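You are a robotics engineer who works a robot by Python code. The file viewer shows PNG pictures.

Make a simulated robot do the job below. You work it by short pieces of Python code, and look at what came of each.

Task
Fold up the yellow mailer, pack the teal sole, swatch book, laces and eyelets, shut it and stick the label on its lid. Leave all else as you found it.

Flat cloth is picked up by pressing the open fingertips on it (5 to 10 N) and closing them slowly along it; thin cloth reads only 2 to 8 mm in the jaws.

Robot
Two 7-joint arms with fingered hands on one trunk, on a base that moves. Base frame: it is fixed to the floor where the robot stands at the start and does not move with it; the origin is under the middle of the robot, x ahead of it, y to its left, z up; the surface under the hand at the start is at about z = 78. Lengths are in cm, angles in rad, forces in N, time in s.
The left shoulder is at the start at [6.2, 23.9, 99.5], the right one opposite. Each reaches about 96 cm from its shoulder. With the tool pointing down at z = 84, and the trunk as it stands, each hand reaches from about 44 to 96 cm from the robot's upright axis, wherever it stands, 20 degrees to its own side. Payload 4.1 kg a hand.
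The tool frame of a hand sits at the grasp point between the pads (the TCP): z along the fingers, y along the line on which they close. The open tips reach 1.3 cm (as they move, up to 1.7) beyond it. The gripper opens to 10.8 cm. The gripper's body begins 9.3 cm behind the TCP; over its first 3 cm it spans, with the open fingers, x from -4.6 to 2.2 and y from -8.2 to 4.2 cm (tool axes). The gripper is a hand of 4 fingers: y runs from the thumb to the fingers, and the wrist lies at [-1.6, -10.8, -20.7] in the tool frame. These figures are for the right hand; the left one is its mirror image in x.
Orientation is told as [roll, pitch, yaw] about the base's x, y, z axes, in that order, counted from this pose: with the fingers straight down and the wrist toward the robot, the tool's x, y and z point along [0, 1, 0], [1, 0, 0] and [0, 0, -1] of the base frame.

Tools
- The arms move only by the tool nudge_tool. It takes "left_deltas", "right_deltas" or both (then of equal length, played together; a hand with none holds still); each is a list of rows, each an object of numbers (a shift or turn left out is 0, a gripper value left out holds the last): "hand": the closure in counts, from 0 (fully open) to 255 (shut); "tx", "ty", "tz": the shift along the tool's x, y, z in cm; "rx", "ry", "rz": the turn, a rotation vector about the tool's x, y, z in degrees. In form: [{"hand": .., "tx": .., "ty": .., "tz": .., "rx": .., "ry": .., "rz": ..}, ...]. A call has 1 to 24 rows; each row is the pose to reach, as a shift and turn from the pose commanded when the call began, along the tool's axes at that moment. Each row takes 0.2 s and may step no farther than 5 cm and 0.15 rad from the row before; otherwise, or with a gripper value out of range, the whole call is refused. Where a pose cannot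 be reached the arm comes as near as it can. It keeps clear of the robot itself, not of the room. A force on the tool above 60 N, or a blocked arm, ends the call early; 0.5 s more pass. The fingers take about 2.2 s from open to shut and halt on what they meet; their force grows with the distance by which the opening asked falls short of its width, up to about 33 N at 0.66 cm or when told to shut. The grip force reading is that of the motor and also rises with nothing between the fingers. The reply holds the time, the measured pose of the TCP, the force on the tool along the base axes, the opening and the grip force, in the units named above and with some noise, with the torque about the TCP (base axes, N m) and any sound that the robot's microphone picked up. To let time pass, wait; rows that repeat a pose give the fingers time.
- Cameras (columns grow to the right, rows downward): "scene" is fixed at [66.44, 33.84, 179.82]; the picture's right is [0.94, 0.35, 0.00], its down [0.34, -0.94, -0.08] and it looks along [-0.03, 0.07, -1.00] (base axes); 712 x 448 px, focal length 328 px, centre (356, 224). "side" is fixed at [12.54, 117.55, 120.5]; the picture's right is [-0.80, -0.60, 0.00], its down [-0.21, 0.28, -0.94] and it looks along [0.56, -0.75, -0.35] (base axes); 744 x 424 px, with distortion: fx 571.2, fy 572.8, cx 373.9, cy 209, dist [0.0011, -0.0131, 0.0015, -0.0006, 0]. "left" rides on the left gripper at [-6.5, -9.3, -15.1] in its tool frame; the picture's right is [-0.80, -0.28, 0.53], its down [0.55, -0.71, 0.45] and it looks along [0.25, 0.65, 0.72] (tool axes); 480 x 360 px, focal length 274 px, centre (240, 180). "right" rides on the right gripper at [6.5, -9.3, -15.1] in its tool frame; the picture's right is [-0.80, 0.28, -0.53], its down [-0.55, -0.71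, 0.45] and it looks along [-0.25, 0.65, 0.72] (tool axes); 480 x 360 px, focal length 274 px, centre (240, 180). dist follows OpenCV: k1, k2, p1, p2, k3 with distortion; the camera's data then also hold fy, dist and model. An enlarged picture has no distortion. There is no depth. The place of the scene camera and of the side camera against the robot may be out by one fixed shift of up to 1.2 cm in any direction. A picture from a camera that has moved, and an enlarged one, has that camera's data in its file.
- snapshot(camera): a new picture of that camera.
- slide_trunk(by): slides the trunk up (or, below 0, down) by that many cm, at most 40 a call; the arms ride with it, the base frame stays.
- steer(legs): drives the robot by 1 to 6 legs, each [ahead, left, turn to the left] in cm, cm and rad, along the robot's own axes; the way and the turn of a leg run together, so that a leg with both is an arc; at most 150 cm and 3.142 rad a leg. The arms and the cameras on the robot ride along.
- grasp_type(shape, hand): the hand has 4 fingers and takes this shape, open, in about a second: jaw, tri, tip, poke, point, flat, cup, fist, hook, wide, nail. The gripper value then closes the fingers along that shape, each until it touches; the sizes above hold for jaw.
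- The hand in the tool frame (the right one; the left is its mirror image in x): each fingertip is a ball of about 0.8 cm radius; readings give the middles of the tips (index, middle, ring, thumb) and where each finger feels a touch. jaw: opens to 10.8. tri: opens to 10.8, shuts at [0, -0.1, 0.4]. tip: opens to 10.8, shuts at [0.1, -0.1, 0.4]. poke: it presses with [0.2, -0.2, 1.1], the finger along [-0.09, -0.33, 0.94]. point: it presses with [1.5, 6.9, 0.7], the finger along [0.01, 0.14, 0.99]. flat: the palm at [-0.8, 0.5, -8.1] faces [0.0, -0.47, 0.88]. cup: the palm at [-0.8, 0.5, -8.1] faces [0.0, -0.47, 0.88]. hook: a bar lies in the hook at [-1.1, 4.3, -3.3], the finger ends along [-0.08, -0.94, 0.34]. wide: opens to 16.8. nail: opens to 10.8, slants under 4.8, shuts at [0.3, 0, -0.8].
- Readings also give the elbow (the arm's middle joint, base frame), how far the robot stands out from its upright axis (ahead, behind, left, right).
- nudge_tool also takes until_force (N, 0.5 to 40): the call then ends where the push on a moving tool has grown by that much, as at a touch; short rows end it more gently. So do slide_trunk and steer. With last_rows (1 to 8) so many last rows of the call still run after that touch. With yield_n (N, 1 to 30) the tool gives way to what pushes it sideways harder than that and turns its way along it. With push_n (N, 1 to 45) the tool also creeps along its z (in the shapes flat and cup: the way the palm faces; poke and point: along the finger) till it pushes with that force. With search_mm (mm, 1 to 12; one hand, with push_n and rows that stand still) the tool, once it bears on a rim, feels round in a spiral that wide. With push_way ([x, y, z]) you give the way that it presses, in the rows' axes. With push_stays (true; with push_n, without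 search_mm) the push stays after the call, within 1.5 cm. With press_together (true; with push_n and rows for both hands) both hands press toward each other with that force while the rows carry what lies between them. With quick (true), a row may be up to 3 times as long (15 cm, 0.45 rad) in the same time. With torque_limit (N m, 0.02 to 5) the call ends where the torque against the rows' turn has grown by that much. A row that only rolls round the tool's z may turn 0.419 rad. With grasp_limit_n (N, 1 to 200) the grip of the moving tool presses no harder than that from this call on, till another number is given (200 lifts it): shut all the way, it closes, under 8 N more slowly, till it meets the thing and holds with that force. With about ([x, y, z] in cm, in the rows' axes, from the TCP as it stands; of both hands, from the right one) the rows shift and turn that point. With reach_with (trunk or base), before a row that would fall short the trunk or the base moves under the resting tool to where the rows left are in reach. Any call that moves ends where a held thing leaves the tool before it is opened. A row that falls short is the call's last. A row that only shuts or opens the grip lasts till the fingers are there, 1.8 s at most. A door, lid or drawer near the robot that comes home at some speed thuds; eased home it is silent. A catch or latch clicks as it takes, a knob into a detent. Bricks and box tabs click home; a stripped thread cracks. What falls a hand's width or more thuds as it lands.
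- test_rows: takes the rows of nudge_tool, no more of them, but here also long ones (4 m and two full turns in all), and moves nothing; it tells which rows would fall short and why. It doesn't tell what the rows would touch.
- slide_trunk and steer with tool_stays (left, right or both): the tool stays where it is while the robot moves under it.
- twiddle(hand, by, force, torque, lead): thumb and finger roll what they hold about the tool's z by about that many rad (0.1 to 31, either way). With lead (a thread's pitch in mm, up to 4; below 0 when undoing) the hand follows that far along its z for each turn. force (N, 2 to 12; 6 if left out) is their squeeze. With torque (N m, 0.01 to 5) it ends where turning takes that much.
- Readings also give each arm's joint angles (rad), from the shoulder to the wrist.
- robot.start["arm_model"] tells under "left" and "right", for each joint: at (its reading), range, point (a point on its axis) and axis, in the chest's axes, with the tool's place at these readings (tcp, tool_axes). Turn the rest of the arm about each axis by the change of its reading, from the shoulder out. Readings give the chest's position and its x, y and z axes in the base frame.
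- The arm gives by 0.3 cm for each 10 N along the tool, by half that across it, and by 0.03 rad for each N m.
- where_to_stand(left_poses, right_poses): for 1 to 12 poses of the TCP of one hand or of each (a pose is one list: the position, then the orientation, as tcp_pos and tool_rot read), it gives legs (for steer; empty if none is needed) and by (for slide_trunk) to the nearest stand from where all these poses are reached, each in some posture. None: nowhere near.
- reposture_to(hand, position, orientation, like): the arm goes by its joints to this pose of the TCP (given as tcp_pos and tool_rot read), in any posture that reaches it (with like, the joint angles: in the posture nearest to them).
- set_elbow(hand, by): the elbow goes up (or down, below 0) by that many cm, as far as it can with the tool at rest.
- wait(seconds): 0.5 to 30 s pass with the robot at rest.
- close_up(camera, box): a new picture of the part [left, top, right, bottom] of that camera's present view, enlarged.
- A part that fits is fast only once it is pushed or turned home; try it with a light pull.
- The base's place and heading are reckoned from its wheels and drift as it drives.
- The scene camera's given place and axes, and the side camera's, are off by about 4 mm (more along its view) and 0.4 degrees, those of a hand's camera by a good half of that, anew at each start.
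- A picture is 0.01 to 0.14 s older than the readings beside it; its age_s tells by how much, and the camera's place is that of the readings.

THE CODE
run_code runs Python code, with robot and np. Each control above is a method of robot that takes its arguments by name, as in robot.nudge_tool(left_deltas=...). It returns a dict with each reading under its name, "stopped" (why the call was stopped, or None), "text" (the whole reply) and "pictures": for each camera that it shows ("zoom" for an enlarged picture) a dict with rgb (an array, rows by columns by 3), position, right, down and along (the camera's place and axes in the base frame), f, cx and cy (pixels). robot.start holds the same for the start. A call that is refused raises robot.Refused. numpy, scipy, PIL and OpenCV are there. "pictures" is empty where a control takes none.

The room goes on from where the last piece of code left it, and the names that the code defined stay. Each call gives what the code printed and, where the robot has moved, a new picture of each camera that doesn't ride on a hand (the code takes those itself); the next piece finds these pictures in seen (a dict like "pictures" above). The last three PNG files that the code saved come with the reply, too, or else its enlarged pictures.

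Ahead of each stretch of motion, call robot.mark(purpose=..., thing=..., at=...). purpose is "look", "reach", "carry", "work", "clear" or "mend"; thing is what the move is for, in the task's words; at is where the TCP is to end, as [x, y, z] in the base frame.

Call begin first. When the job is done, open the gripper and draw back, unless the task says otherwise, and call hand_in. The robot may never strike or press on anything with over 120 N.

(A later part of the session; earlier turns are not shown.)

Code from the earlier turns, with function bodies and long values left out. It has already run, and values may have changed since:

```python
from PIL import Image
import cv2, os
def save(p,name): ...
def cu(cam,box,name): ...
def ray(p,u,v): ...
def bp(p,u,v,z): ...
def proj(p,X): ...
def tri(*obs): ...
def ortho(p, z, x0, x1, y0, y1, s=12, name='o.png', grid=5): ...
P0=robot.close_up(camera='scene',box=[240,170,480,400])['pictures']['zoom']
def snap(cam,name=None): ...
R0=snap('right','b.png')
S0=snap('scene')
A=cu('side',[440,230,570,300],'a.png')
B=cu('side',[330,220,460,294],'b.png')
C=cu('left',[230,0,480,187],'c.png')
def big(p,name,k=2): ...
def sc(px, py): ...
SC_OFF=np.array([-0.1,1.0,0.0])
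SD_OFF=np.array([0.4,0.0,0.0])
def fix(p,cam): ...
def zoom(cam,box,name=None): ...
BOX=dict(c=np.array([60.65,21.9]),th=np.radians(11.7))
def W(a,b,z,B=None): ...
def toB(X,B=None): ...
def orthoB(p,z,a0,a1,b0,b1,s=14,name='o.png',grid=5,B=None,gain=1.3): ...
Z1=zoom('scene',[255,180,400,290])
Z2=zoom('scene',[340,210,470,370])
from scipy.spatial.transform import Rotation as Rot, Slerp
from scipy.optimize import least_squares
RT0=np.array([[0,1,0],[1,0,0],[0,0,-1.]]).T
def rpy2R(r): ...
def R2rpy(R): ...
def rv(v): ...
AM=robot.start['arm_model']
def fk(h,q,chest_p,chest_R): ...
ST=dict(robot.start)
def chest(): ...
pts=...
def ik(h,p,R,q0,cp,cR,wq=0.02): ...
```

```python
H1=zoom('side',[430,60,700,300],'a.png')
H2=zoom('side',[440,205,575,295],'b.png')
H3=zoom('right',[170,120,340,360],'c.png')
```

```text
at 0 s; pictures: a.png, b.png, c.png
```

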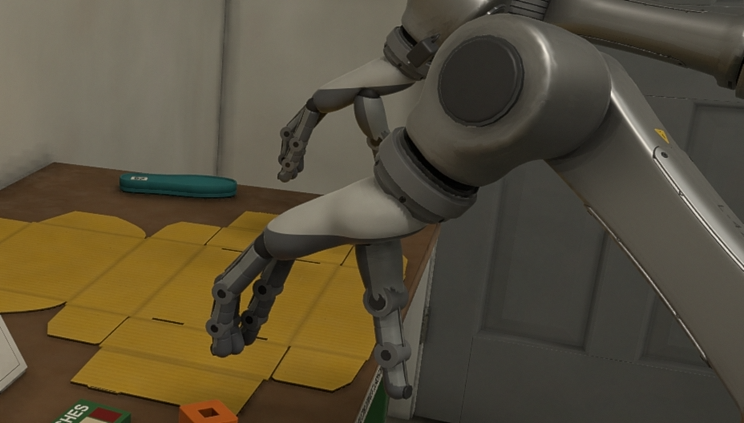

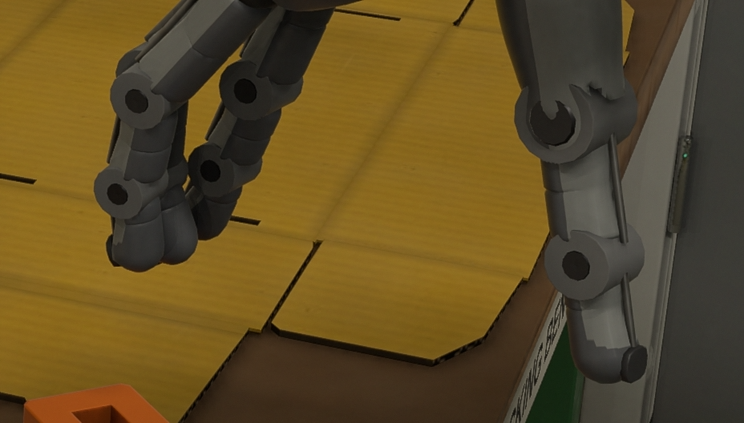

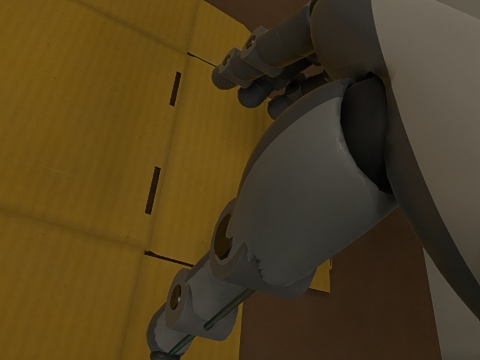

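```python
def RBx(B=None):
    B=B or BOX; return rv([0,0,B['th']])
def ori(yaw=0,pitch=0,roll=0,B=None):
    """box frame. yaw: deg about up. pitch>0: fingers swing toward the tool's +y (forward). roll: about tool y"""
    R=RBx(B)@rv([0,0,np.radians(yaw)])@RT0
    return R@rv([-np.radians(pitch),0,0])@rv([0,np.radians(roll),0])
CMD={h:[np.array(ST[h+'_tcp_pos'],float),rpy2R(ST[h+'_tool_rot'])] for h in('left','right')}
HAND={'left':0,'right':0}
LOG=[]
def upd(r):
    for k,v in r.items():
        if k not in('pictures',): ST[k]=v
    LOG.append({k:v for k,v in r.items() if k!='pictures'})
def meas(h): return np.array(ST[h+'_tcp_pos'],float),rpy2R(ST[h+'_tool_rot'])
def sync(h=None):
    for k in ([h] if h else ['left','right']): CMD[k]=list(meas(k))
def tips(h):
    p,R=meas(h); return p+np.array(ST[h+'_fingertips'])@R.T
def show(hs=('left','right')):
    print('t',ST['time_s'],'stopped:',ST.get('stopped'))
    for h in hs:
        p,R=meas(h); F=RBx().T@np.array(ST[h+'_contact_force'])
        print(h,'box',np.round(toB(p),2),'cmd',np.round(toB(CMD[h][0]),2),'F(box)',np.round(F,1),'w',ST[h+'_gripper_width'],'grip',ST[h+'_finger_force'],'q',np.round(ST[h+'_joint angles'],2),'elb',np.round(toB(np.array(ST[h+'_elbow'])),0))
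        print('   tips',np.round(toB(tips(h)),2).tolist())
    for l in ST['text'].split('\n'):
        k=l.split(':')[0]
        if not any(k.endswith(s) for s in('time_s','tcp_pos','tool_rot','contact_force','_torque','gripper_width','finger_force','_shape','fingertips','joint angles','_elbow','(down, up)','heading','stands out','chest position','chest axes')): print('   >',l)
def row(h,p,R,hand=None):
    p0,R0=CMD[h]; t=R0.T@(np.array(p)-p0); r=np.degrees(Rot.from_matrix(R0.T@R).as_rotvec())
    d=dict(tx=float(t[0]),ty=float(t[1]),tz=float(t[2]),rx=float(r[0]),ry=float(r[1]),rz=float(r[2]))
    if hand is not None: d['hand']=float(hand)
    return d
def path(h,wps,step=3.5,ang=0.12,n=None,smooth=0.0):
    """wps: list of (pos,R[,hand]); returns the poses of the rows"""
    P=[CMD[h][0]]+[np.array(w[0],float) for w in wps]; Rs=[CMD[h][1]]
    for w in wps: Rs.append(Rs[-1] if w[1] is None else w[1])
    Hs=[HAND[h]]
    for w in wps: Hs.append(w[2] if len(w)>2 and w[2] is not None else Hs[-1])
    c=[max(np.linalg.norm(P[i+1]-P[i])/step,Rot.from_matrix(Rs[i].T@Rs[i+1]).magnitude()/ang,1e-3) for i in range(len(wps))]
    s=np.r_[0,np.cumsum(c)]; N=n or max(1,int(np.ceil(s[-1]-1e-6)))
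    sl=Slerp(s,Rot.from_matrix(np.array(Rs))); P=np.array(P)
    ts=np.linspace(0,s[-1],N+1)[1:]; ts[-1]=s[-1]
    out=[]
    for t in ts:
        out.append((np.array([np.interp(t,s,P[:,k]) for k in range(3)]),sl(t).as_matrix(),float(np.interp(t,s,Hs))))
    return out
def play(left=None,right=None,quiet=False,**kw):
    seq={'left':left,'right':right}; seq={k:list(v) for k,v in seq.items() if v}
    N=max(len(v) for v in seq.values())
    for v in seq.values():
        while len(v)<N: v.append(v[-1])
    nch=int(np.ceil(N/24)); cuts=np.linspace(0,N,nch+1).round().astype(int)
    for i0,i1 in zip(cuts[:-1],cuts[1:]):
        args={}
        for h,v in seq.items():
            useh=any(abs(w[2]-HAND[h])>1e-6 for w in v[i0:i1])
            args[h+'_deltas']=[row(h,w[0],w[1],round(w[2]) if useh else None) for w in v[i0:i1]]
        r=robot.nudge_tool(**args,**kw); upd(r)
        for h,v in seq.items():
            CMD[h]=[v[i1-1][0],v[i1-1][1]]; HAND[h]=v[i1-1][2]
        if r['stopped'] or any(k in kw for k in('push_n','yield_n')):
            for h in seq: sync(h)
        if r['stopped']: break
    if not quiet: show(tuple(seq))
    return r
def go(left=None,right=None,step=3.5,ang=0.12,**kw):
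    w={'left':left,'right':right}; w={k:v for k,v in w.items() if v}
    N=max(len(path(h,v,step,ang)) for h,v in w.items())
    return play(**{h:path(h,v,step,ang,n=N) for h,v in w.items()},**kw)
def test(left=None,right=None):
    a={}
    for h,v in(('left',left),('right',right)):
        if v: a[h+'_deltas']=[row(h,w[0],w[1]) for w in v]
    r=robot.test_rows(**a); print(r['text'])
def mark(purpose,thing,at): robot.mark(purpose=purpose,thing=thing,at=[float(x) for x in np.round(at,1)])
for A0,up in((-63,0),(-63,12),(-63,22),(-68,12)):
    cp=W(A0,0,99.4+up); cR=RBx(); q=np.array(ST['right_joint angles']); print('stand',A0,up)
    for nm,(a,b,z,y,pt) in dict(front=(-14,-5,80,15,10),front2=(-2,-5,86,15,10),flap=(0,-27,79,90,10),flap2=(0,-8,90,90,0),ear=(12,-18,79,90,10),back=(12,-8,86,0,0),sole=(20,-35,80,90,0),lid=(8,-14,102,45,30),fe=(-10,-18,84,30,0)).items():
        q1,e,mg=ik('right',W(a,b,z),ori(y,pt),q,cp,cR); _,_,pts,_=fk('right',q1,cp,cR)
        print('  ',nm,np.round(q1,2),round(e,2),round(mg,2),np.round(toB(pts[3])))
```

```text
stand -63 0
   front [ 1.45  0.89 -1.23  2.33 -2.32  1.48 -1.62] 0.01 0.18 [-21. -42. 104.]
   front2 [ 1.47  0.91 -1.12  1.94 -2.17  1.29 -1.99] 0.0 0.57 [-21. -43. 105.]
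   flap [ 1.99  0.95 -2.5   1.34 -2.85 -1.03 -1.93] 0.01 0.01 [-24. -41. 119.]
   flap2 [ 2.32  0.62 -2.5   1.43 -2.81 -0.89 -1.55] 0.01 0.05 [-26. -26. 128.]
   ear [ 1.79  0.59 -2.4   0.72 -2.79 -1.26 -1.74] 0.02 0.07 [-17. -30. 110.]
   back [ 1.5   0.73 -1.12  1.29 -2.05  1.32 -2.25] 0.0 0.69 [-18. -37. 104.]
   sole [ 1.6   0.55 -2.53  0.12 -2.85 -1.5  -1.77] 4.72 0.01 [-17. -31. 102.]
   lid [ 1.41  1.2  -1.02  1.63 -1.57  0.62 -2.99] 2.53 0.01 [-28. -52. 107.]
   fe [ 1.24  1.31 -1.02  2.09 -1.79  1.08 -2.53] 0.01 0.43 [-32. -55. 104.]
stand -63 12
   front [ 1.31  0.8  -1.47  2.28 -2.64  1.4  -1.5 ] 0.01 0.22 [-20. -41. 109.]
   front2 [ 1.36  0.85 -1.31  1.95 -2.41  1.17 -1.84] 0.0 0.45 [-21. -42. 112.]
   flap [ 1.74  0.87 -2.44  1.24 -2.8  -0.96 -2.08] 0.01 0.06 [-21. -40. 122.]
   flap2 [ 2.13  0.57 -2.48  1.45 -2.76 -0.72 -1.7 ] 0.01 0.09 [-21. -26. 134.]
   ear [ 1.57  0.48 -2.38  0.53 -2.78 -1.24 -1.83] 0.03 0.09 [-16. -29. 113.]
   back [ 1.38  0.68 -1.23  1.3  -2.16  1.16 -2.15] 0.0 0.71 [-18. -36. 111.]
   sole [ 1.45  0.5  -2.5   0.12 -2.85 -1.35 -1.86] 5.34 0.01 [-17. -31. 108.]
   lid [ 1.47  1.22 -1.44  1.68 -1.57  0.24 -2.99] 1.87 0.01 [-29. -52. 120.]
   fe [ 1.24  1.26 -1.34  2.09 -2.07  0.84 -2.36] 0.01 0.43 [-31. -54. 115.]
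stand -63 22
   front [ 1.35  0.66 -1.8   2.14 -2.85  1.3  -1.24] 0.03 0.01 [-18. -36. 118.]
   front2 [ 1.26  0.77 -1.44  1.88 -2.61  1.08 -1.72] 0.01 0.25 [-20. -41. 117.]
   flap [ 1.52  0.76 -2.39  1.05 -2.77 -0.96 -2.17] 0.01 0.09 [-19. -39. 124.]
   flap2 [ 1.94  0.51 -2.45  1.38 -2.74 -0.63 -1.82] 0.01 0.11 [-18. -26. 137.]
   ear [ 1.32  0.32 -2.29  0.15 -2.85 -1.31 -1.85] 0.79 0.01 [-18. -26. 111.]
   back [ 1.29  0.61 -1.33  1.21 -2.24  1.01 -2.08] 0.0 0.62 [-18. -35. 116.]
   sole [ 1.33  0.45 -2.47  0.12 -2.85 -1.19 -1.93] 6.79 0.01 [-18. -31. 113.]
   lid [ 1.65  1.12 -1.84  1.64 -2.42 -0.05 -2.04] 0.01 0.44 [-26. -48. 133.]
   fe [ 1.15  1.15 -1.48  2.   -2.32  0.73 -2.22] 0.0 0.51 [-29. -53. 120.]
stand -68 12
   front [ 1.3   0.82 -1.42  2.14 -2.6   1.28 -1.62] 0.01 0.26 [-26. -42. 109.]
   front2 [ 1.36  0.82 -1.3   1.77 -2.36  1.07 -1.95] 0.0 0.5 [-25. -41. 112.]
   flap [ 1.66  0.76 -2.42  0.97 -2.8  -1.1  -2.02] 0.01 0.06 [-24. -38. 119.]
   flap2 [ 2.05  0.51 -2.48  1.21 -2.79 -0.85 -1.66] 0.01 0.07 [-25. -24. 131.]
   ear [ 1.45  0.35 -2.31  0.13 -2.85 -1.36 -1.75] 2.09 0.01 [-21. -25. 107.]
   back [ 1.39  0.59 -1.2   1.05 -2.12  1.09 -2.31] 0.0 0.69 [-22. -33. 110.]
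   sole [ 1.45  0.48 -2.5   0.12 -2.85 -1.23 -1.86] 8.47 0.01 [-22. -30. 108.]
   lid [ 1.5   1.14 -1.48  1.54 -1.57  0.23 -2.99] 3.04 0.01 [-31. -49. 119.]
   fe [ 1.24  1.2  -1.33  1.91 -1.97  0.81 -2.51] 0.01 0.49 [-34. -53. 114.]
at 0 s; pictures: none, as the robot has not moved
```

```python
def fkJ(h,q,cp,cR):
    p,R,pts,axs=fk(h,q,cp,cR)
    J=np.vstack([np.cross(axs,p-pts).T,20*axs.T]); return p,R,J,pts
def wrap(x): return (x+np.pi)%(2*np.pi)-np.pi
def ik3(h,p,R,q0,cp,cR,it=60):
    q=np.array(q0,float); idx=[0,1,3,4,5,6]
    for _ in range(it):
        pp,RR,J,pts=fkJ(h,q,cp,cR); e=np.r_[p-pp,20*Rot.from_matrix(R@RR.T).as_rotvec()]
        if np.linalg.norm(e)<0.02: break
        Jr=J[:,idx]; dq=Jr.T@np.linalg.solve(Jr@Jr.T+1.0*np.eye(6),e); dq*=min(1,0.4/np.abs(dq).max()); q[idx]+=dq
    return q,np.linalg.norm(e),pts
def enum(h,p,R,cp,cR,q3s=(-2,-1.5,-1,-0.5,0,0.5,1.0)):
    for q3 in q3s:
        q,e,pts=ik3(h,p,R,[0.9+(-0.5*q3),0.8,q3,1.8,1.0,-1.0,1.0],cp,cR)
        if e>0.1: continue
        q=wrap(q)
        if q[5]>0: q[4]=wrap(q[4]+np.pi);q[5]*=-1;q[6]=wrap(q[6]+np.pi)
        print('     q',np.round(q,2),'| alt',np.round([wrap(q[4]+np.pi),-q[5],wrap(q[6]+np.pi)],2),'elb',np.round(toB(pts[3])))
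cp=W(-63,0,99.4+12); cR=RBx()
for nm,(a,b,z,y,pt) in dict(front=(-14,-5,80,15,10),flap=(0,-27,79,90,10),flap2=(0,-8,90,90,0),back=(12,-8,86,0,0),hold=(0,-10,79,45,0),fwd=(8,-14,95,20,50)).items():
    print(nm); enum('right',W(a,b,z),ori(y,pt),cp,cR)
```

```text
front
     q [ 1.42  0.8  -2.    2.41  0.15 -1.38  2.07] | alt [-3.    1.38 -1.07] elb [-20. -41. 111.]
     q [ 0.94  0.78 -1.5   2.4   0.13 -1.54  1.6 ] | alt [-3.02  1.54 -1.54] elb [-26. -44.  97.]
     q [ 0.48  0.48 -1.    2.36 -0.01 -1.67  1.  ] | alt [ 3.13  1.67 -2.14] elb [-36. -38.  81.]
     q [ 0.05 -0.3  -0.5   2.27 -0.37 -1.61 -0.  ] | alt [2.77 1.61 3.14] elb [-52. -11.  75.]
     q [-0.02 -1.14  0.    2.22 -0.59 -1.27 -0.89] | alt [2.55 1.27 2.25] elb [-53.  11.  96.]
     q [ 0.4  -1.26  0.5   2.24 -0.59 -1.21 -1.02] | alt [2.55 1.21 2.12] elb [-52.  12. 100.]
     q [ 0.87 -1.28  1.    2.26 -0.57 -1.2  -1.06] | alt [2.57 1.2  2.08] elb [-52.  13. 101.]
flap
     q [ 1.56  1.04 -2.    1.36  2.98 -0.88 -1.76] | alt [-0.16  0.88  1.38] elb [-24. -47. 119.]
     q [ 1.27  1.13 -1.5   1.46  2.52 -0.93 -1.44] | alt [-0.62  0.93  1.7 ] elb [-27. -51. 113.]
     q [ 0.96  1.09 -1.    1.51  2.16 -1.1  -1.21] | alt [-0.98  1.1   1.93] elb [-30. -52. 105.]
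     q [ 0.71  0.89 -0.5   1.53  1.81 -1.38 -1.07] | alt [-1.33  1.38  2.07] elb [-32. -50.  96.]
     q [ 0.61  0.53  0.    1.53  1.41 -1.82 -1.05] | alt [-1.73  1.82  2.09] elb [-31. -41.  87.]
     q [ 0.74  0.13  0.5   1.48  0.84 -2.23 -1.29] | alt [-2.3   2.23  1.85] elb [-27. -27.  86.]
     q [ 1.01 -0.07  1.    1.35  0.13 -2.34 -1.76] | alt [-3.01  2.34  1.38] elb [-22. -18.  92.]
flap2
     q [ 1.91  0.83 -2.    1.63  2.7  -0.63 -1.09] | alt [-0.45  0.63  2.05] elb [-21. -36. 129.]
     q [ 1.56  0.93 -1.5   1.73  2.1  -0.82 -0.67] | alt [-1.04  0.82  2.47] elb [-21. -43. 119.]
     q [ 1.21  0.85 -1.    1.75  1.77 -1.15 -0.52] | alt [-1.37  1.15  2.62] elb [-22. -44. 108.]
     q [ 0.94  0.57 -0.5   1.74  1.45 -1.59 -0.5 ] | alt [-1.69  1.59  2.64] elb [-23. -38.  96.]
     q [ 0.85  0.09  0.    1.7   0.97 -2.1  -0.7 ] | alt [-2.17  2.1   2.44] elb [-24. -23.  89.]
     q [ 1.03 -0.3   0.5   1.59  0.27 -2.33 -1.2 ] | alt [-2.87  2.33  1.94] elb [-25.  -8.  93.]
     q [ 1.3  -0.47  1.    1.48 -0.29 -2.27 -1.62] | alt [2.85 2.27 1.52] elb [-25.  -2. 100.]
back
     q [ 1.74  0.7  -2.    1.66  0.99 -0.82  1.7 ] | alt [-2.15  0.82 -1.44] elb [-18. -34. 122.]
     q [ 1.41  0.72 -1.5   1.64  0.86 -1.14  1.44] | alt [-2.28  1.14 -1.7 ] elb [-18. -37. 112.]
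     q [ 1.09  0.56 -1.    1.6   0.63 -1.43  1.14] | alt [-2.51  1.43 -2.  ] elb [-20. -35. 100.]
     q [ 0.88  0.22 -0.5   1.51  0.24 -1.62  0.72] | alt [-2.9   1.62 -2.43] elb [-23. -26.  90.]
     q [ 0.86 -0.18  0.    1.41 -0.23 -1.6   0.27] | alt [ 2.91  1.6  -2.87] elb [-27. -13.  88.]
     q [ 1.01 -0.46  0.5   1.34 -0.6  -1.45 -0.04] | alt [2.54 1.45 3.1 ] elb [-29.  -4.  93.]
     q [ 1.25 -0.6   1.    1.31 -0.85 -1.28 -0.23] | alt [2.29 1.28 2.91] elb [-29.   2.  98.]
hold
     q [ 1.54  0.94 -2.    1.93  0.67 -0.41  1.18] | alt [-2.48  0.41 -1.96] elb [-22. -44. 117.]
     q [ 1.2   0.96 -1.5   1.96  0.87 -0.72  0.76] | alt [-2.27  0.72 -2.38] elb [-24. -47. 108.]
     q [ 0.86  0.81 -1.    1.95  0.88 -1.06  0.47] | alt [-2.26  1.06 -2.67] elb [-27. -46.  97.]
     q [ 0.59  0.43 -0.5   1.92  0.71 -1.47  0.1 ] | alt [-2.43  1.47 -3.04] elb [-31. -36.  84.]
     q [ 0.55 -0.13  0.    1.84  0.28 -1.8  -0.45] | alt [-2.87  1.8   2.69] elb [-34. -17.  80.]
     q [ 0.74 -0.5   0.5   1.76 -0.15 -1.82 -0.92] | alt [2.99 1.82 2.22] elb [-34.  -4.  87.]
     q [ 1.05 -0.66  1.    1.72 -0.41 -1.73 -1.21] | alt [2.73 1.73 1.93] elb [-33.   2.  94.]
fwd
     q [ 1.49  1.1  -2.    1.91 -0.65 -0.94  2.44] | alt [ 2.49  0.94 -0.7 ] elb [-26. -49. 117.]
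     q [ 1.11  1.11 -1.5   1.93 -0.59 -0.8   2.09] | alt [ 2.55  0.8  -1.06] elb [-28. -52. 108.]
     q [ 0.74  0.95 -1.    1.95 -0.43 -0.7   1.59] | alt [ 2.71  0.7  -1.55] elb [-32. -51.  97.]
     q [ 0.46  0.54 -0.5   2.   -0.07 -0.72  0.74] | alt [ 3.07  0.72 -2.4 ] elb [-36. -41.  83.]
     q [ 0.42 -0.08  0.    2.06  0.23 -0.97 -0.2 ] | alt [-2.91  0.97  2.94] elb [-38. -20.  78.]
     q [ 0.64 -0.52  0.5   2.08  0.27 -1.2  -0.77] | alt [-2.87  1.2   2.37] elb [-36.  -4.  85.]
     q [ 0.99 -0.69  1.    2.09  0.24 -1.33 -1.09] | alt [-2.9   1.33  2.05] elb [-34.   2.  93.]
at 0 s; pictures: none, as the robot has not moved
```

```python
zoom('scene',[0,0,330,330],'a.png')
cp0=np.zeros(3)
ql=np.array(ST['left_joint angles'])
print(fk('left',ql,cp0,np.eye(3))[0],fk('right',ql,cp0,np.eye(3))[0])
cp=W(-66,0,99.4+15); cR=RBx()
for nm,(a,b,z,y,pt) in dict(hold=(-3,10,79,-50,0),flap=(0,27,79,-90,10)).items():
    print(nm); enum('left',W(a,b,z),ori(y,pt),cp,cR,q3s=(-2,-1.5,-1,-.5,0,.5))
for nm,(a,b,z,y,pt) in dict(front=(-14,-6,80,0,10),front2=(-14,-6,86,10,10)).items():
    print(nm); enum('right',W(a,b,z),ori(y,pt),cp,cR,q3s=(-2,-1.7,-1.5,-1))
```

```text
[36.89667424 55.18453745 -9.41034235] [ 36.89665308 -55.58399454  -9.66183033]
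hold
     q [ 1.48  0.92 -2.    1.87  0.66 -0.33  1.07] | alt [-2.48  0.33 -2.07] elb [-24.  43. 118.]
     q [ 1.15  0.94 -1.5   1.91  0.92 -0.65  0.61] | alt [-2.22  0.65 -2.53] elb [-27.  46. 109.]
     q [ 0.82  0.8  -1.    1.9   0.93 -0.99  0.32] | alt [-2.21  0.99 -2.82] elb [-31.  45.  98.]
     q [ 0.56  0.43 -0.5   1.86  0.76 -1.41 -0.03] | alt [-2.38  1.41  3.11] elb [-35.  36.  87.]
     q [ 0.51 -0.1   0.    1.79  0.35 -1.75 -0.53] | alt [-2.79  1.75  2.61] elb [-38.  18.  83.]
     q [ 0.7  -0.47  0.5   1.71 -0.07 -1.8  -0.99] | alt [3.07 1.8  2.15] elb [-37.   5.  88.]
flap
     q [ 1.49  0.92 -2.    1.13  3.04 -0.97 -1.83] | alt [-0.1   0.97  1.31] elb [-25.  43. 119.]
     q [ 1.25  1.01 -1.5   1.24  2.56 -1.   -1.54] | alt [-0.59  1.    1.61] elb [-28.  48. 114.]
     q [ 0.97  0.98 -1.    1.31  2.15 -1.15 -1.32] | alt [-0.99  1.15  1.83] elb [-31.  49. 106.]
     q [ 0.75  0.8  -0.5   1.33  1.77 -1.42 -1.19] | alt [-1.37  1.42  1.95] elb [-32.  47.  98.]
     q [ 0.67  0.48  0.    1.33  1.33 -1.79 -1.2 ] | alt [-1.81  1.79  1.95] elb [-32.  38.  91.]
     q [ 0.79  0.16  0.5   1.27  0.78 -2.12 -1.42] | alt [-2.37  2.12  1.72] elb [-29.  27.  90.]
front
     q [ 1.4   0.71 -2.    2.3   0.27 -1.52  2.25] | alt [-2.88  1.52 -0.89] elb [-22. -38. 113.]
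     q [ 1.11  0.73 -1.7   2.29  0.19 -1.63  1.96] | alt [-2.95  1.63 -1.18] elb [-25. -41. 104.]
     q [ 0.92  0.69 -1.5   2.27  0.12 -1.68  1.76] | alt [-3.02  1.68 -1.38] elb [-28. -41.  98.]
     q [ 0.46  0.4  -1.    2.2  -0.15 -1.73  1.14] | alt [ 2.99  1.73 -2.  ] elb [-40. -35.  83.]
front2
     q [ 1.53  0.83 -2.    2.4   0.27 -1.35  2.13] | alt [-2.87  1.35 -1.02] elb [-23. -40. 119.]
     q [ 1.26  0.85 -1.7   2.4   0.27 -1.48  1.87] | alt [-2.87  1.48 -1.27] elb [-25. -43. 110.]
     q [ 1.07  0.81 -1.5   2.39  0.25 -1.56  1.69] | alt [-2.89  1.56 -1.45] elb [-27. -44. 105.]
     q [ 0.62  0.54 -1.    2.35  0.1  -1.74  1.14] | alt [-3.05  1.74 -2.  ] elb [-35. -39.  88.]
at 0 s; pictures: a.png
```

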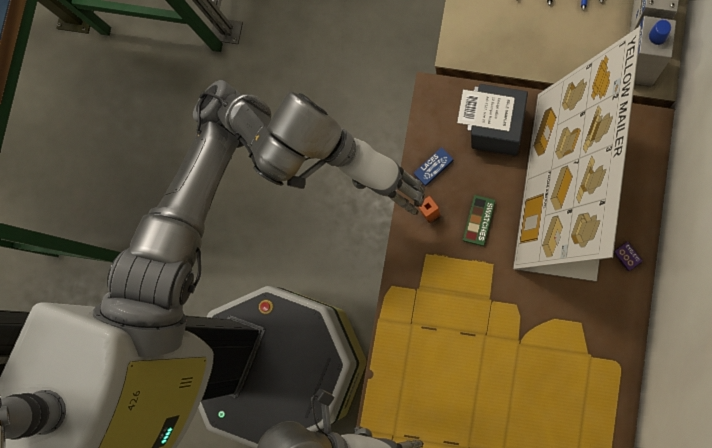

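```python
mark('reach','yellow mailer',W(-15,-6,88))
r=robot.slide_trunk(by=15); upd(r); sync(); show()
r=robot.steer(legs=[[-3.0,9.2,0.204]]); upd(r); sync(); show()
print(ST['robot x, y, heading'],toB(np.r_[ST['robot x, y, heading'][:2],0]),ST['chest position'],ST['trunk travel left (down, up)'])
```

```text
t 2.4 stopped: None
left box [-15.86  37.77 104.35] cmd [-15.86  37.77 104.35] F(box) [1.1 0.9 0.2] w 10.75 grip 0.0 q [-0.4   1.21  0.97  2.34  1.46 -1.61  0.38] elb [-52.  50. 104.]
   tips [[-10.13, 35.63, 103.9], [-9.72, 37.45, 103.87], [-9.27, 39.26, 104.34], [-21.72, 39.71, 104.18]]
right box [ -7.53 -10.36 104.29] cmd [ -7.53 -10.36 104.29] F(box) [ 0.7 -1.  -0.7] w 10.78 grip 0.1 q [ 1.67  0.46 -1.08  1.69 -2.06  1.74 -1.66] elb [-23. -43. 123.]
   tips [[-1.37, -10.74, 103.83], [-1.6, -12.69, 103.92], [-1.97, -14.39, 104.3], [-13.58, -9.72, 104.17]]
t 4.2 stopped: None
left box [-28.51  55.89 104.46] cmd [-28.51  55.89 104.46] F(box) [-0.2 -0.4 -0.3] w 10.74 grip 0.0 q [-0.4   1.21  0.97  2.34  1.46 -1.61  0.38] elb [-67.  60. 104.]
   tips [[-22.46, 54.98, 104.02], [-22.43, 56.92, 104.1], [-22.37, 58.71, 104.47], [-34.64, 56.58, 104.28]]
right box [-10.51  10.57 104.28] cmd [-10.51  10.57 104.28] F(box) [ 0.5  0.8 -0.3] w 10.78 grip 0.0 q [ 1.67  0.46 -1.08  1.69 -2.06  1.74 -1.66] elb [-19. -24. 122.]
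   tips [[-4.41, 11.47, 103.82], [-4.23, 9.51, 103.9], [-4.25, 7.77, 104.28], [-16.57, 9.95, 104.16]]
[-4.02, 8.74, 0.202] [-65.99501997   0.2276822    0.        ] [-3.51, 9.11, 114.16] [-64.9, 29.1]
at 4 s; pictures: scene, side
```

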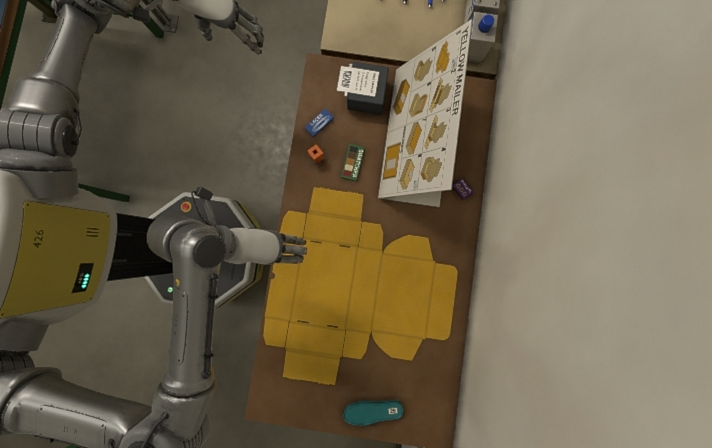

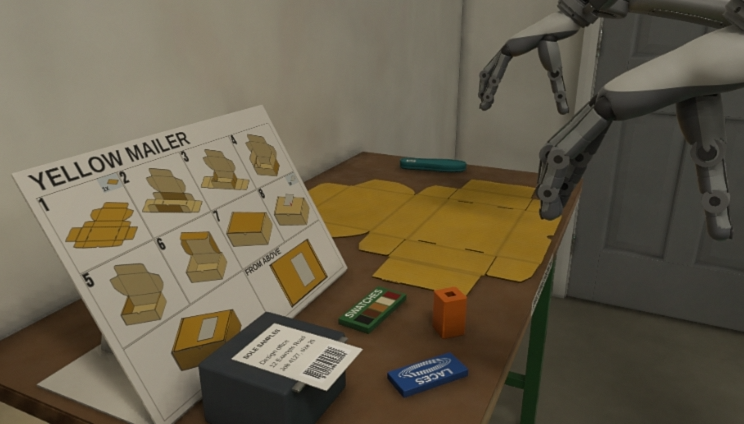

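```python
REF={}
REF['scene']=fix(snap('scene'),'scene'); REF['side']=fix(snap('side'),'side')
REF['R']=snap('right'); REF['L']=snap('left','b.png')
REF['items']=zoom('scene',[285,50,425,190],'c.png')
REF['sole']=zoom('scene',[330,380,420,440]); REF['eye']=zoom('scene',[430,160,500,215])
REF['s_items']=zoom('side',[320,270,500,410]); REF['s_label']=zoom('side',[190,300,380,424]); REF['s_sole']=zoom('side',[370,130,494,200])
orthoB(REF['R'],78.3,-20,45,-35,25,s=15,name='a.png',grid=5);
```

```text
at 4 s; pictures: b.png, c.png, a.png
```

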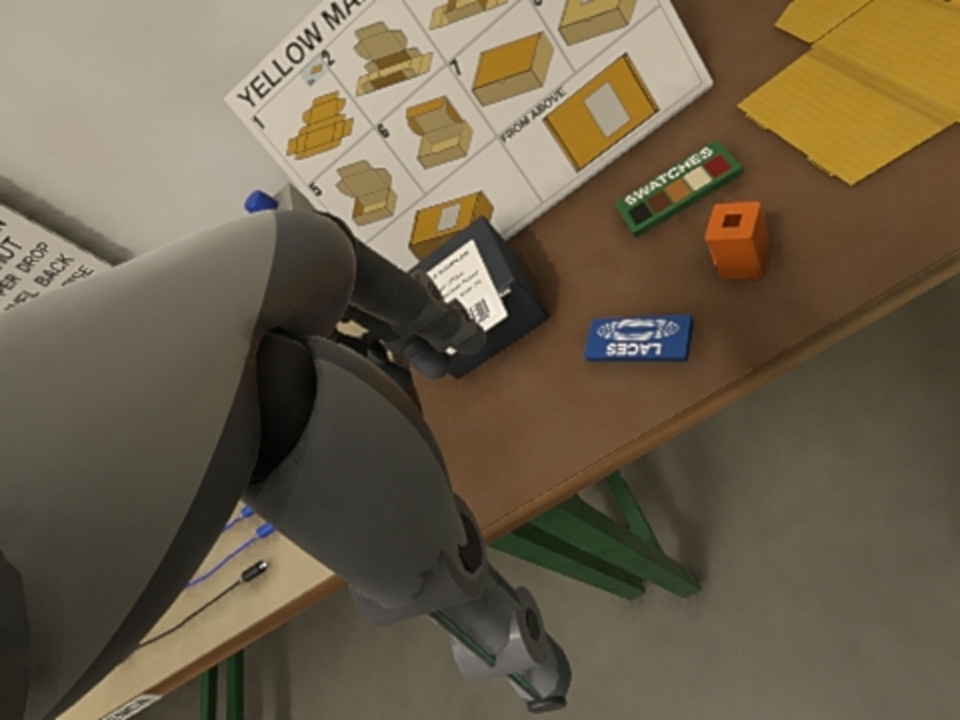

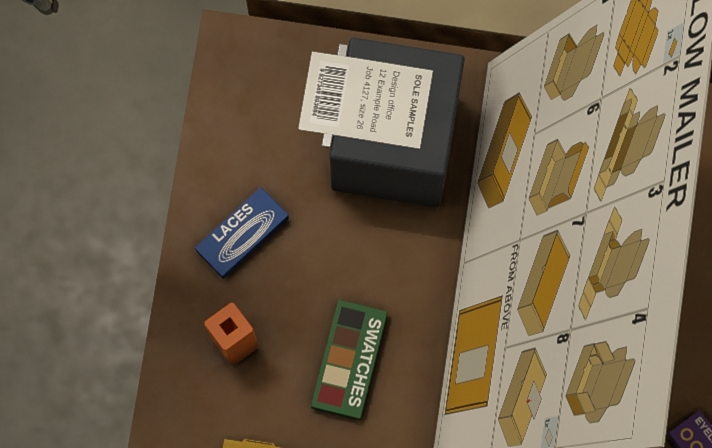

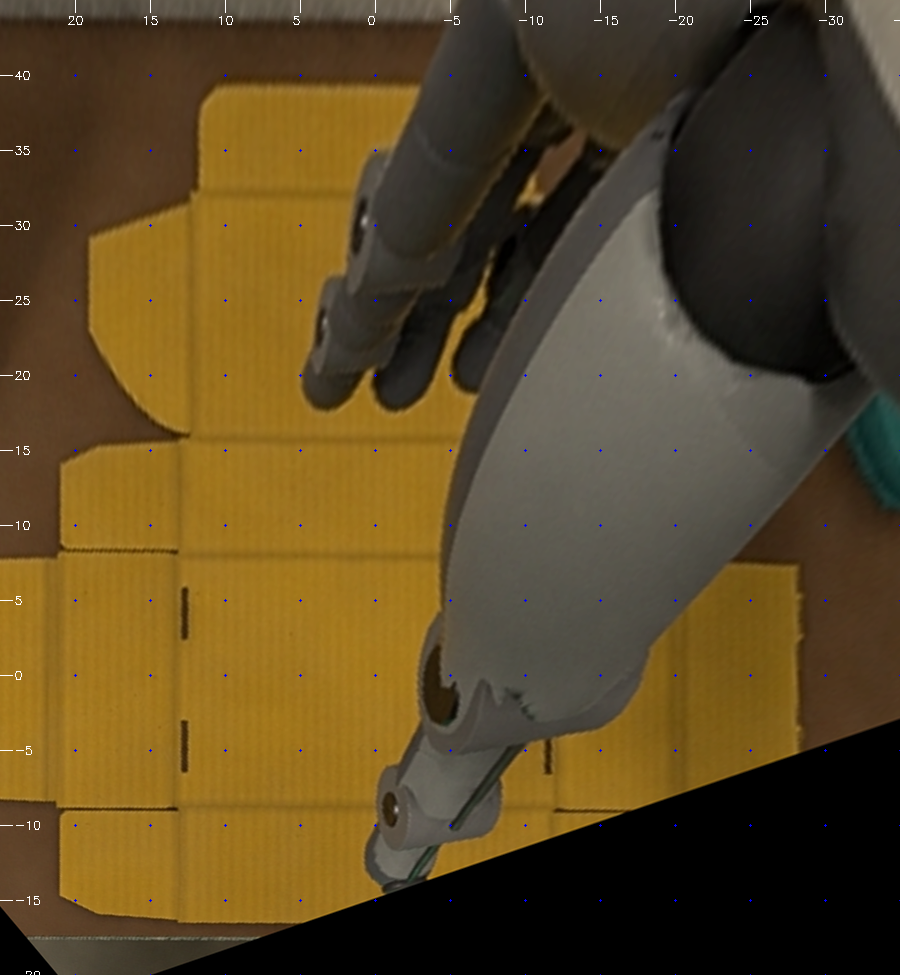

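```python
pR=W(-16,-7,92); RR=ori(10,10)
q,e,mg=ik('right',pR,RR,np.array([1.35,0.85,-1.7,2.35,0.25,-1.45,1.85]),*chest()); print(np.round(q,2),e,mg)
mark('reach','yellow mailer (front wall)',pR)
r=robot.reposture_to(hand='right',position=pR.tolist(),orientation=R2rpy(RR).tolist(),like=q.tolist()); upd(r); sync('right'); show(['right'])
r=robot.grasp_type(shape='nail',hand='right'); upd(r); show(['right']); print(ST['right_fingertips'])
test(left=[(W(-15,35,100),ori(-25,0)),(W(-3,12,86),ori(-50,0)),(W(-3,12,79),ori(-50,0))])
```

```text
[ 0.65  0.48 -0.87  2.5   0.17 -1.97  1.07] 0.045302679179769954 0.010000000000000231
t 6.4 stopped: None
right box [-15.94  -7.04  91.91] cmd [-15.94  -7.04  91.91] F(box) [ 0.5 -0.7  0.2] w 10.78 grip 0.1 q [ 1.83  0.87 -1.75  2.35 -2.38  1.27 -1.2 ] elb [-24. -38. 130.]
   tips [[-10.09, -5.12, 92.55], [-9.6, -7.03, 92.66], [-9.39, -8.75, 93.04], [-21.69, -8.67, 90.71]]
t 7.3 stopped: None
right box [-15.94  -7.04  91.92] cmd [-15.94  -7.04  91.91] F(box) [-0.4  0.5 -0.3] w 10.37 grip 0.1 q [ 1.83  0.87 -1.75  2.35 -2.38  1.27 -1.2 ] elb [-24. -38. 130.]
   tips [[-10.29, -6.01, 92.54], [-17.02, -8.25, 96.69], [-17.21, -9.99, 97.15], [-21.69, -8.67, 90.72]]
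[[0.05, 5.76, 0.41], [-1.02, -0.41, -4.92], [-2.71, -0.8, -5.45], [-0.61, -6.06, 0.13]]
every row is in reach
left fingertips at the last pose, as now bent (base frame): [[59.3, 28.5, 78.8], [60.6, 29.9, 78.8], [61.7, 31.4, 79.2], [50.8, 37.3, 79.0]]
at 7 s; pictures: scene, side
```

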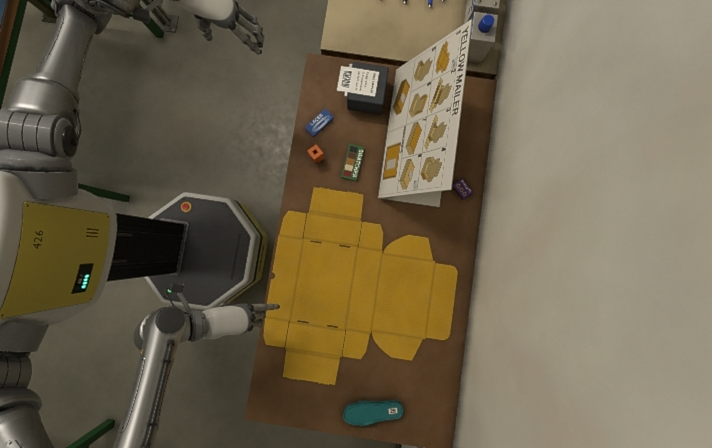

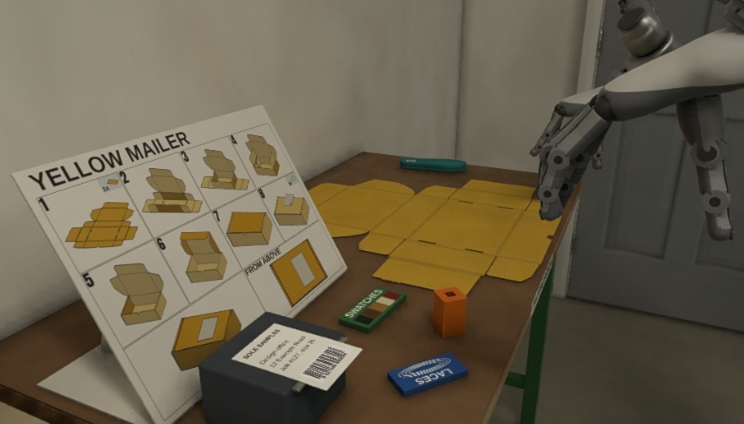

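```python
q=np.array(ST['right_joint angles']); p,R,pts,_=fk('right',q,*chest()); print(np.round(p,2),ST['right_tcp_pos'],np.round(R2rpy(R),3),ST['right_tool_rot']); print(np.round(toB(pts),1))
enum('right',*meas('right'),*chest(),q3s=(-2.2,-2,-1.75,-1.5,-1.2))
print(ST['chest position'],ST['chest axes'])
for nm,(a,b,z,y,pt) in dict(front=(-14,-6,80,0,10),flap=(0,-27,79,90,10),flap60=(0,-27,79,60,10),flap2=(0,-10,90,90,0),hold=(0,-10,79,45,0)).items():
    print(nm); enum('right',W(a,b,z),ori(y,pt),*chest(),q3s=(-2.2,-2,-1.7,-1.5,-1))
```

```text
[46.24 11.67 92.13] [46.47, 11.77, 91.92] [-0.002 -0.179  0.378] [-0.004, -0.178, 0.377]
[[-58.8 -16.2 114.2]
 [-56.7 -22.7 116.8]
 [-47.4 -27.9 121. ]
 [-23.8 -37.6 129.9]
 [-22.5 -27.7 125.3]
 [-30.  -11.1 110.6]
 [-26.1 -10.4 106.8]]
     q [ 1.86  0.88 -2.2   2.55  0.34 -1.28  2.3 ] | alt [-2.8   1.28 -0.84] elb [-24. -38. 130.]
     q [ 1.68  0.93 -2.    2.56  0.38 -1.38  2.14] | alt [-2.77  1.38 -1.  ] elb [-24. -41. 125.]
     q [ 1.45  0.95 -1.75  2.57  0.4  -1.5   1.96] | alt [-2.74  1.5  -1.18] elb [-24. -44. 118.]
     q [ 1.23  0.91 -1.5   2.56  0.4  -1.62  1.78] | alt [-2.74  1.62 -1.37] elb [-25. -45. 111.]
     q [ 0.95  0.79 -1.2   2.55  0.35 -1.78  1.51] | alt [-2.79  1.78 -1.63] elb [-28. -44. 101.]
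[-3.67, 9.21, 114.14] [[0.9788, 0.205, -0.0025], [-0.205, 0.9788, -0.0016], [0.0021, 0.0021, 1.0]]
front
     q [ 1.59  0.66 -2.2   2.32  0.28 -1.44  2.45] | alt [-2.86  1.44 -0.69] elb [-20. -34. 118.]
     q [ 1.4   0.73 -2.    2.32  0.25 -1.53  2.25] | alt [-2.89  1.53 -0.89] elb [-21. -38. 113.]
     q [ 1.11  0.75 -1.7   2.31  0.18 -1.63  1.96] | alt [-2.96  1.63 -1.18] elb [-25. -41. 104.]
     q [ 0.92  0.71 -1.5   2.29  0.12 -1.69  1.77] | alt [-3.02  1.69 -1.38] elb [-28. -41.  98.]
     q [ 0.45  0.42 -1.    2.23 -0.15 -1.74  1.15] | alt [ 2.99  1.74 -2.  ] elb [-39. -35.  83.]
flap
     q [ 1.58  0.88 -2.2   1.11 -3.03 -0.98 -1.95] | alt [0.11 0.98 1.19] elb [-23. -41. 120.]
     q [ 1.5   0.95 -2.    1.17  3.03 -0.96 -1.83] | alt [-0.11  0.96  1.32] elb [-25. -44. 119.]
     q [ 1.36  1.02 -1.7   1.24  2.73 -0.96 -1.64] | alt [-0.41  0.96  1.5 ] elb [-26. -47. 116.]
     q [ 1.25  1.04 -1.5   1.28  2.55 -0.99 -1.53] | alt [-0.59  0.99  1.62] elb [-28. -48. 114.]
     q [ 0.97  1.   -1.    1.34  2.15 -1.14 -1.3 ] | alt [-0.99  1.14  1.84] elb [-30. -50. 106.]
flap60
     q [ 1.45  1.15 -2.2   1.61 -2.65 -0.34 -2.2 ] | alt [0.49 0.34 0.94] elb [-30. -50. 119.]
     q [ 1.32  1.18 -2.    1.53 -3.04 -0.37 -1.89] | alt [0.1  0.37 1.25] elb [-31. -52. 116.]
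     q [ 1.32  1.19 -1.7   1.66  2.37 -0.36 -0.95] | alt [-0.78  0.36  2.19] elb [-31. -52. 117.]
     q [ 1.17  1.21 -1.5   1.7   2.1  -0.42 -0.76] | alt [-1.04  0.42  2.39] elb [-33. -53. 114.]
     q [ 0.82  1.15 -1.    1.72  1.74 -0.66 -0.57] | alt [-1.4   0.66  2.58] elb [-36. -54. 106.]
flap2
     q [ 1.94  0.72 -2.2   1.44  3.05 -0.69 -1.43] | alt [-0.09  0.69  1.71] elb [-23. -32. 132.]
     q [ 1.83  0.81 -2.    1.51  2.73 -0.69 -1.2 ] | alt [-0.41  0.69  1.94] elb [-23. -36. 129.]
     q [ 1.64  0.9  -1.7   1.58  2.34 -0.77 -0.93] | alt [-0.8   0.77  2.21] elb [-23. -40. 124.]
     q [ 1.51  0.92 -1.5   1.61  2.15 -0.86 -0.81] | alt [-0.99  0.86  2.33] elb [-24. -42. 120.]
     q [ 1.18  0.84 -1.    1.63  1.79 -1.16 -0.65] | alt [-1.35  1.16  2.49] elb [-25. -43. 110.]
hold
     q [ 1.61  0.85 -2.2   1.76  0.41 -0.21  1.49] | alt [-2.73  0.21 -1.65] elb [-23. -40. 121.]
     q [ 1.5   0.89 -2.    1.81  0.69 -0.35  1.13] | alt [-2.45  0.35 -2.02] elb [-23. -42. 118.]
     q [ 1.31  0.92 -1.7   1.84  0.86 -0.54  0.82] | alt [-2.28  0.54 -2.32] elb [-25. -44. 113.]
     q [ 1.17  0.91 -1.5   1.84  0.91 -0.67  0.68] | alt [-2.24  0.67 -2.46] elb [-26. -45. 109.]
     q [ 0.85  0.77 -1.    1.83  0.9  -1.    0.38] | alt [-2.24  1.   -2.76] elb [-29. -44.  98.]
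at 7 s; pictures: none, as the robot has not moved
```

```python
Lp=W(0,10,81.5); Rp=W(-14.5,-8,83)
test(left=[(W(-12,32,97),ori(-45,0)),(W(-1,12,87),ori(-82,0)),(Lp,ori(-85,0))],right=[(W(-15.5,-7.3,89),ori(7,10)),(W(-15,-7.7,86),ori(4,10)),(Rp,ori(0,10))])
mark('reach','yellow mailer (hold the floor, front wall edge)',Lp)
r=go(left=[(W(-12,32,97),ori(-45,0)),(W(-1,12,87),ori(-82,0)),(Lp,ori(-85,0))],right=[(Rp,ori(0,10),165)],step=4,ang=0.13)
print(ST['right_fingertips'])
a=snap('right','a.png'); b=snap('left','b.png'); c=zoom('side',[440,100,640,260],'c.png')
```

```text
every row is in reach
left fingertips at the last pose, as now bent (base frame): [[59.3, 25.6, 81.3], [61.2, 26.0, 81.3], [62.9, 26.5, 81.7], [57.4, 37.7, 81.5]]
right fingertips at the last pose, as now bent (base frame): [[53.5, 12.4, 83.6], [47.0, 9.9, 87.8], [46.9, 8.2, 88.3], [42.3, 9.3, 81.8]]
t 11.6 stopped: None
left box [-6.000e-02  9.820e+00  8.158e+01] cmd [ 0.  10.  81.5] F(box) [-0.3 -0.   0. ] w 10.74 grip 0.1 q [ 0.88  0.64 -0.73  1.63  1.43 -1.28 -0.59] elb [-27.  41.  98.]
   tips [[-0.44, 3.71, 81.14], [1.5, 3.85, 81.22], [3.28, 3.94, 81.58], [0.08, 15.98, 81.4]]
right box [-14.57  -7.95  83.08] cmd [-14.5  -8.   83. ] F(box) [-0.1  0.6 -0.1] w 3.85 grip 0.0 q [ 1.64  0.73 -1.81  2.24 -2.53  1.42 -1.03] elb [-21. -35. 122.]
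   tips [[-12.04, -7.81, 84.26], [-15.82, -8.92, 88.07], [-16.35, -10.63, 88.86], [-17.43, -8.01, 83.46]]
   > left joints allow a turn about the tool's z of: [2.618, -2.618]
   > right joints allow a turn about the tool's z of: [5.76, -2.618]
[[0.14, 2.7, -0.74], [-0.97, -0.4, -5.13], [-2.67, -0.79, -6.0], [-0.06, -2.75, -0.85]]
at 12 s; pictures: scene, side, a.png, b.png, c.png
```

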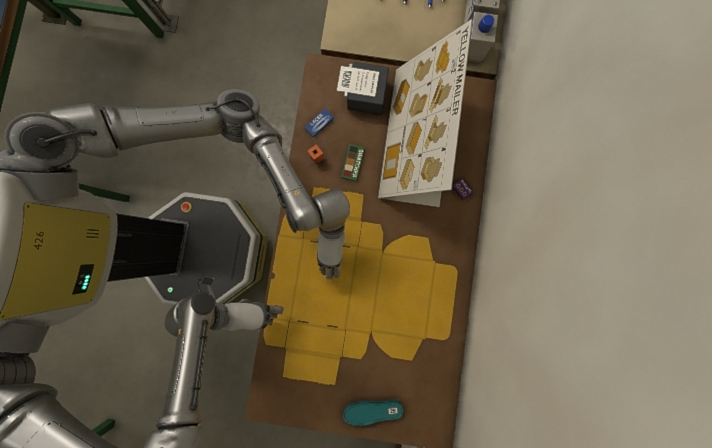

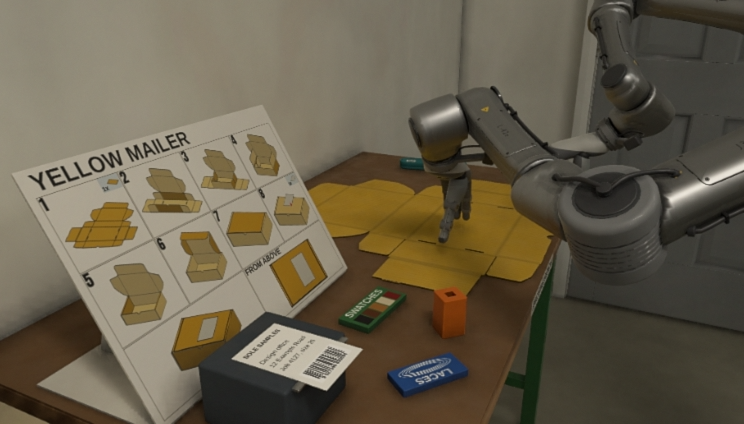

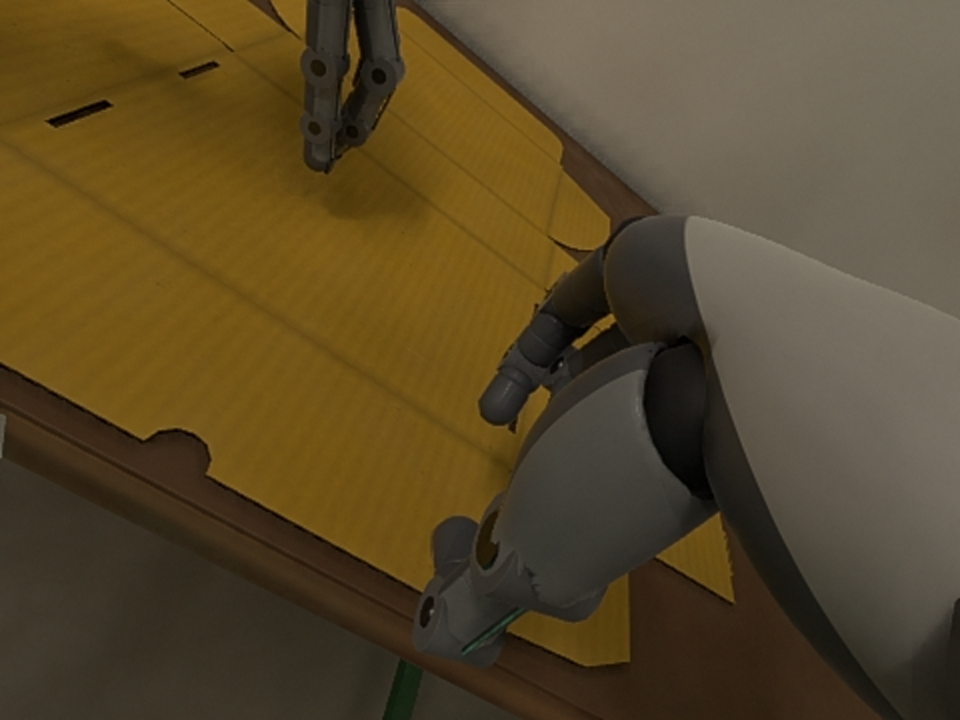

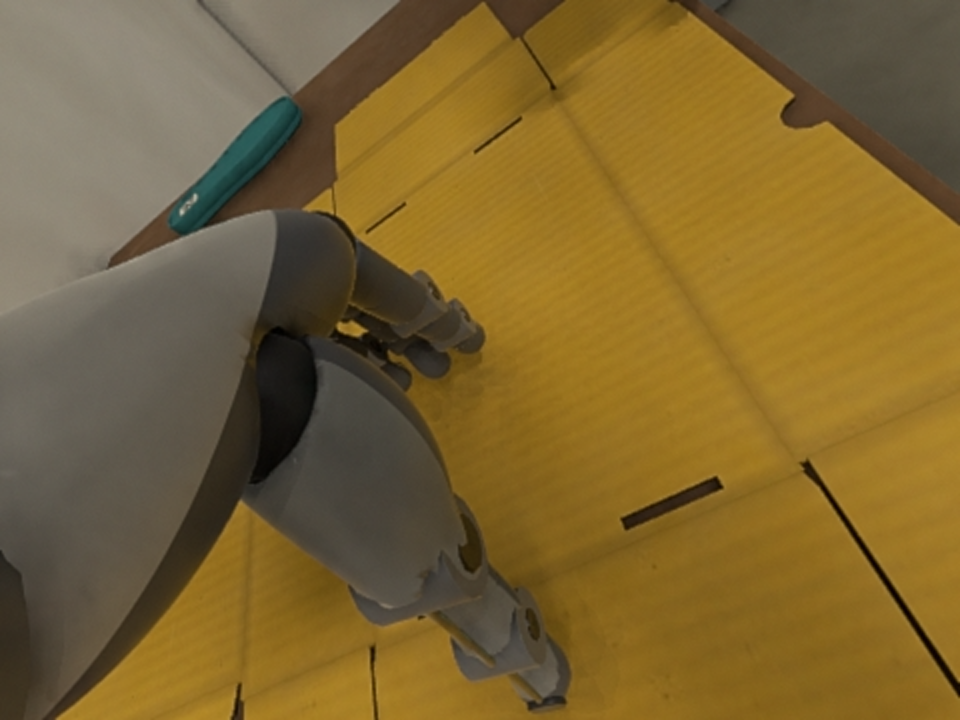

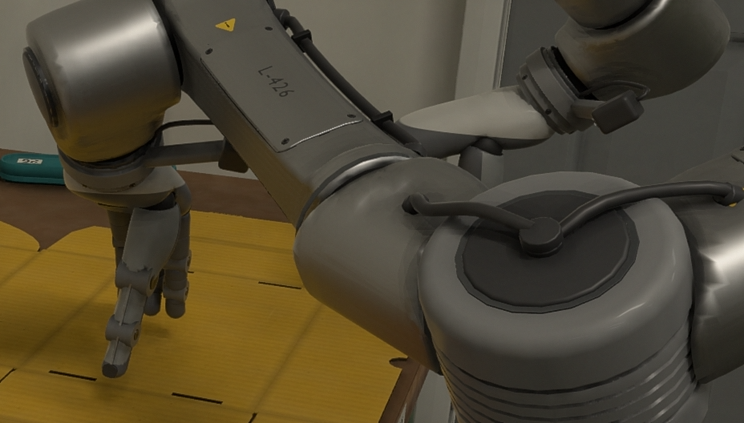

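```python
np.set_printoptions(suppress=True,linewidth=200)
mark('work','yellow mailer (slide it to the edge)',W(-2.7,10,79.4))
r=go(left=[(W(0,10,78.9),None)],step=0.7,until_force=4)
p=CMD['left'][0]; pb=toB(p)
r=go(left=[(W(pb[0]-2.7,pb[1],pb[2]),None)],step=0.6,push_n=7)
a=snap('right','a.png'); b=zoom('right',[190,160,330,345],'b.png')
Z=zoom('scene',[240,170,480,400]); orthoB(Z,78.3,-24,45,-33,33,s=13,name='c.png');
```

```text
t 13.4 stopped: stopped in row 4 (left hand): the force on the tool changed by as much as was asked; the commanded pose now lies on the row's line, as far along as the tool got
left box [-0.19  9.95 79.5 ] cmd [-0.19  9.95 79.5 ] F(box) [1.  0.7 0.3] w 10.75 grip 0.0 q [ 0.86  0.63 -0.74  1.61  1.41 -1.26 -0.62] elb [-28.  41.  97.]
   tips [[-0.56, 3.84, 79.08], [1.37, 3.99, 79.17], [3.16, 4.08, 79.53], [-0.04, 16.12, 79.3]]
   > left_touch: [-, [1.2, 6.46, 1.31], -, -]
   > left joints allow a turn about the tool's z of: [2.443, -2.269]
   > stopped in row 4 (left hand): the force on the tool changed by as much as was asked; the commanded pose now lies on the row's line, as far along as the tool got
t 14.8 stopped: None
left box [-2.65  9.95 79.43] cmd [-2.65  9.95 79.43] F(box) [ 1.6 -0.   5.8] w 10.68 grip 0.0 q [ 0.81  0.66 -0.74  1.72  1.39 -1.24 -0.57] elb [-29.  42.  96.]
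   tips [[-3.03, 3.84, 79.09], [-1.18, 3.62, 79.16], [0.69, 4.08, 79.54], [-2.5, 16.12, 79.15]]
   > left_touch: [-, [1.02, 6.57, 1.23], -, -]
   > left joints allow a turn about the tool's z of: [2.618, -2.443]
at 15 s; pictures: scene, side, a.png, b.png, c.png
```

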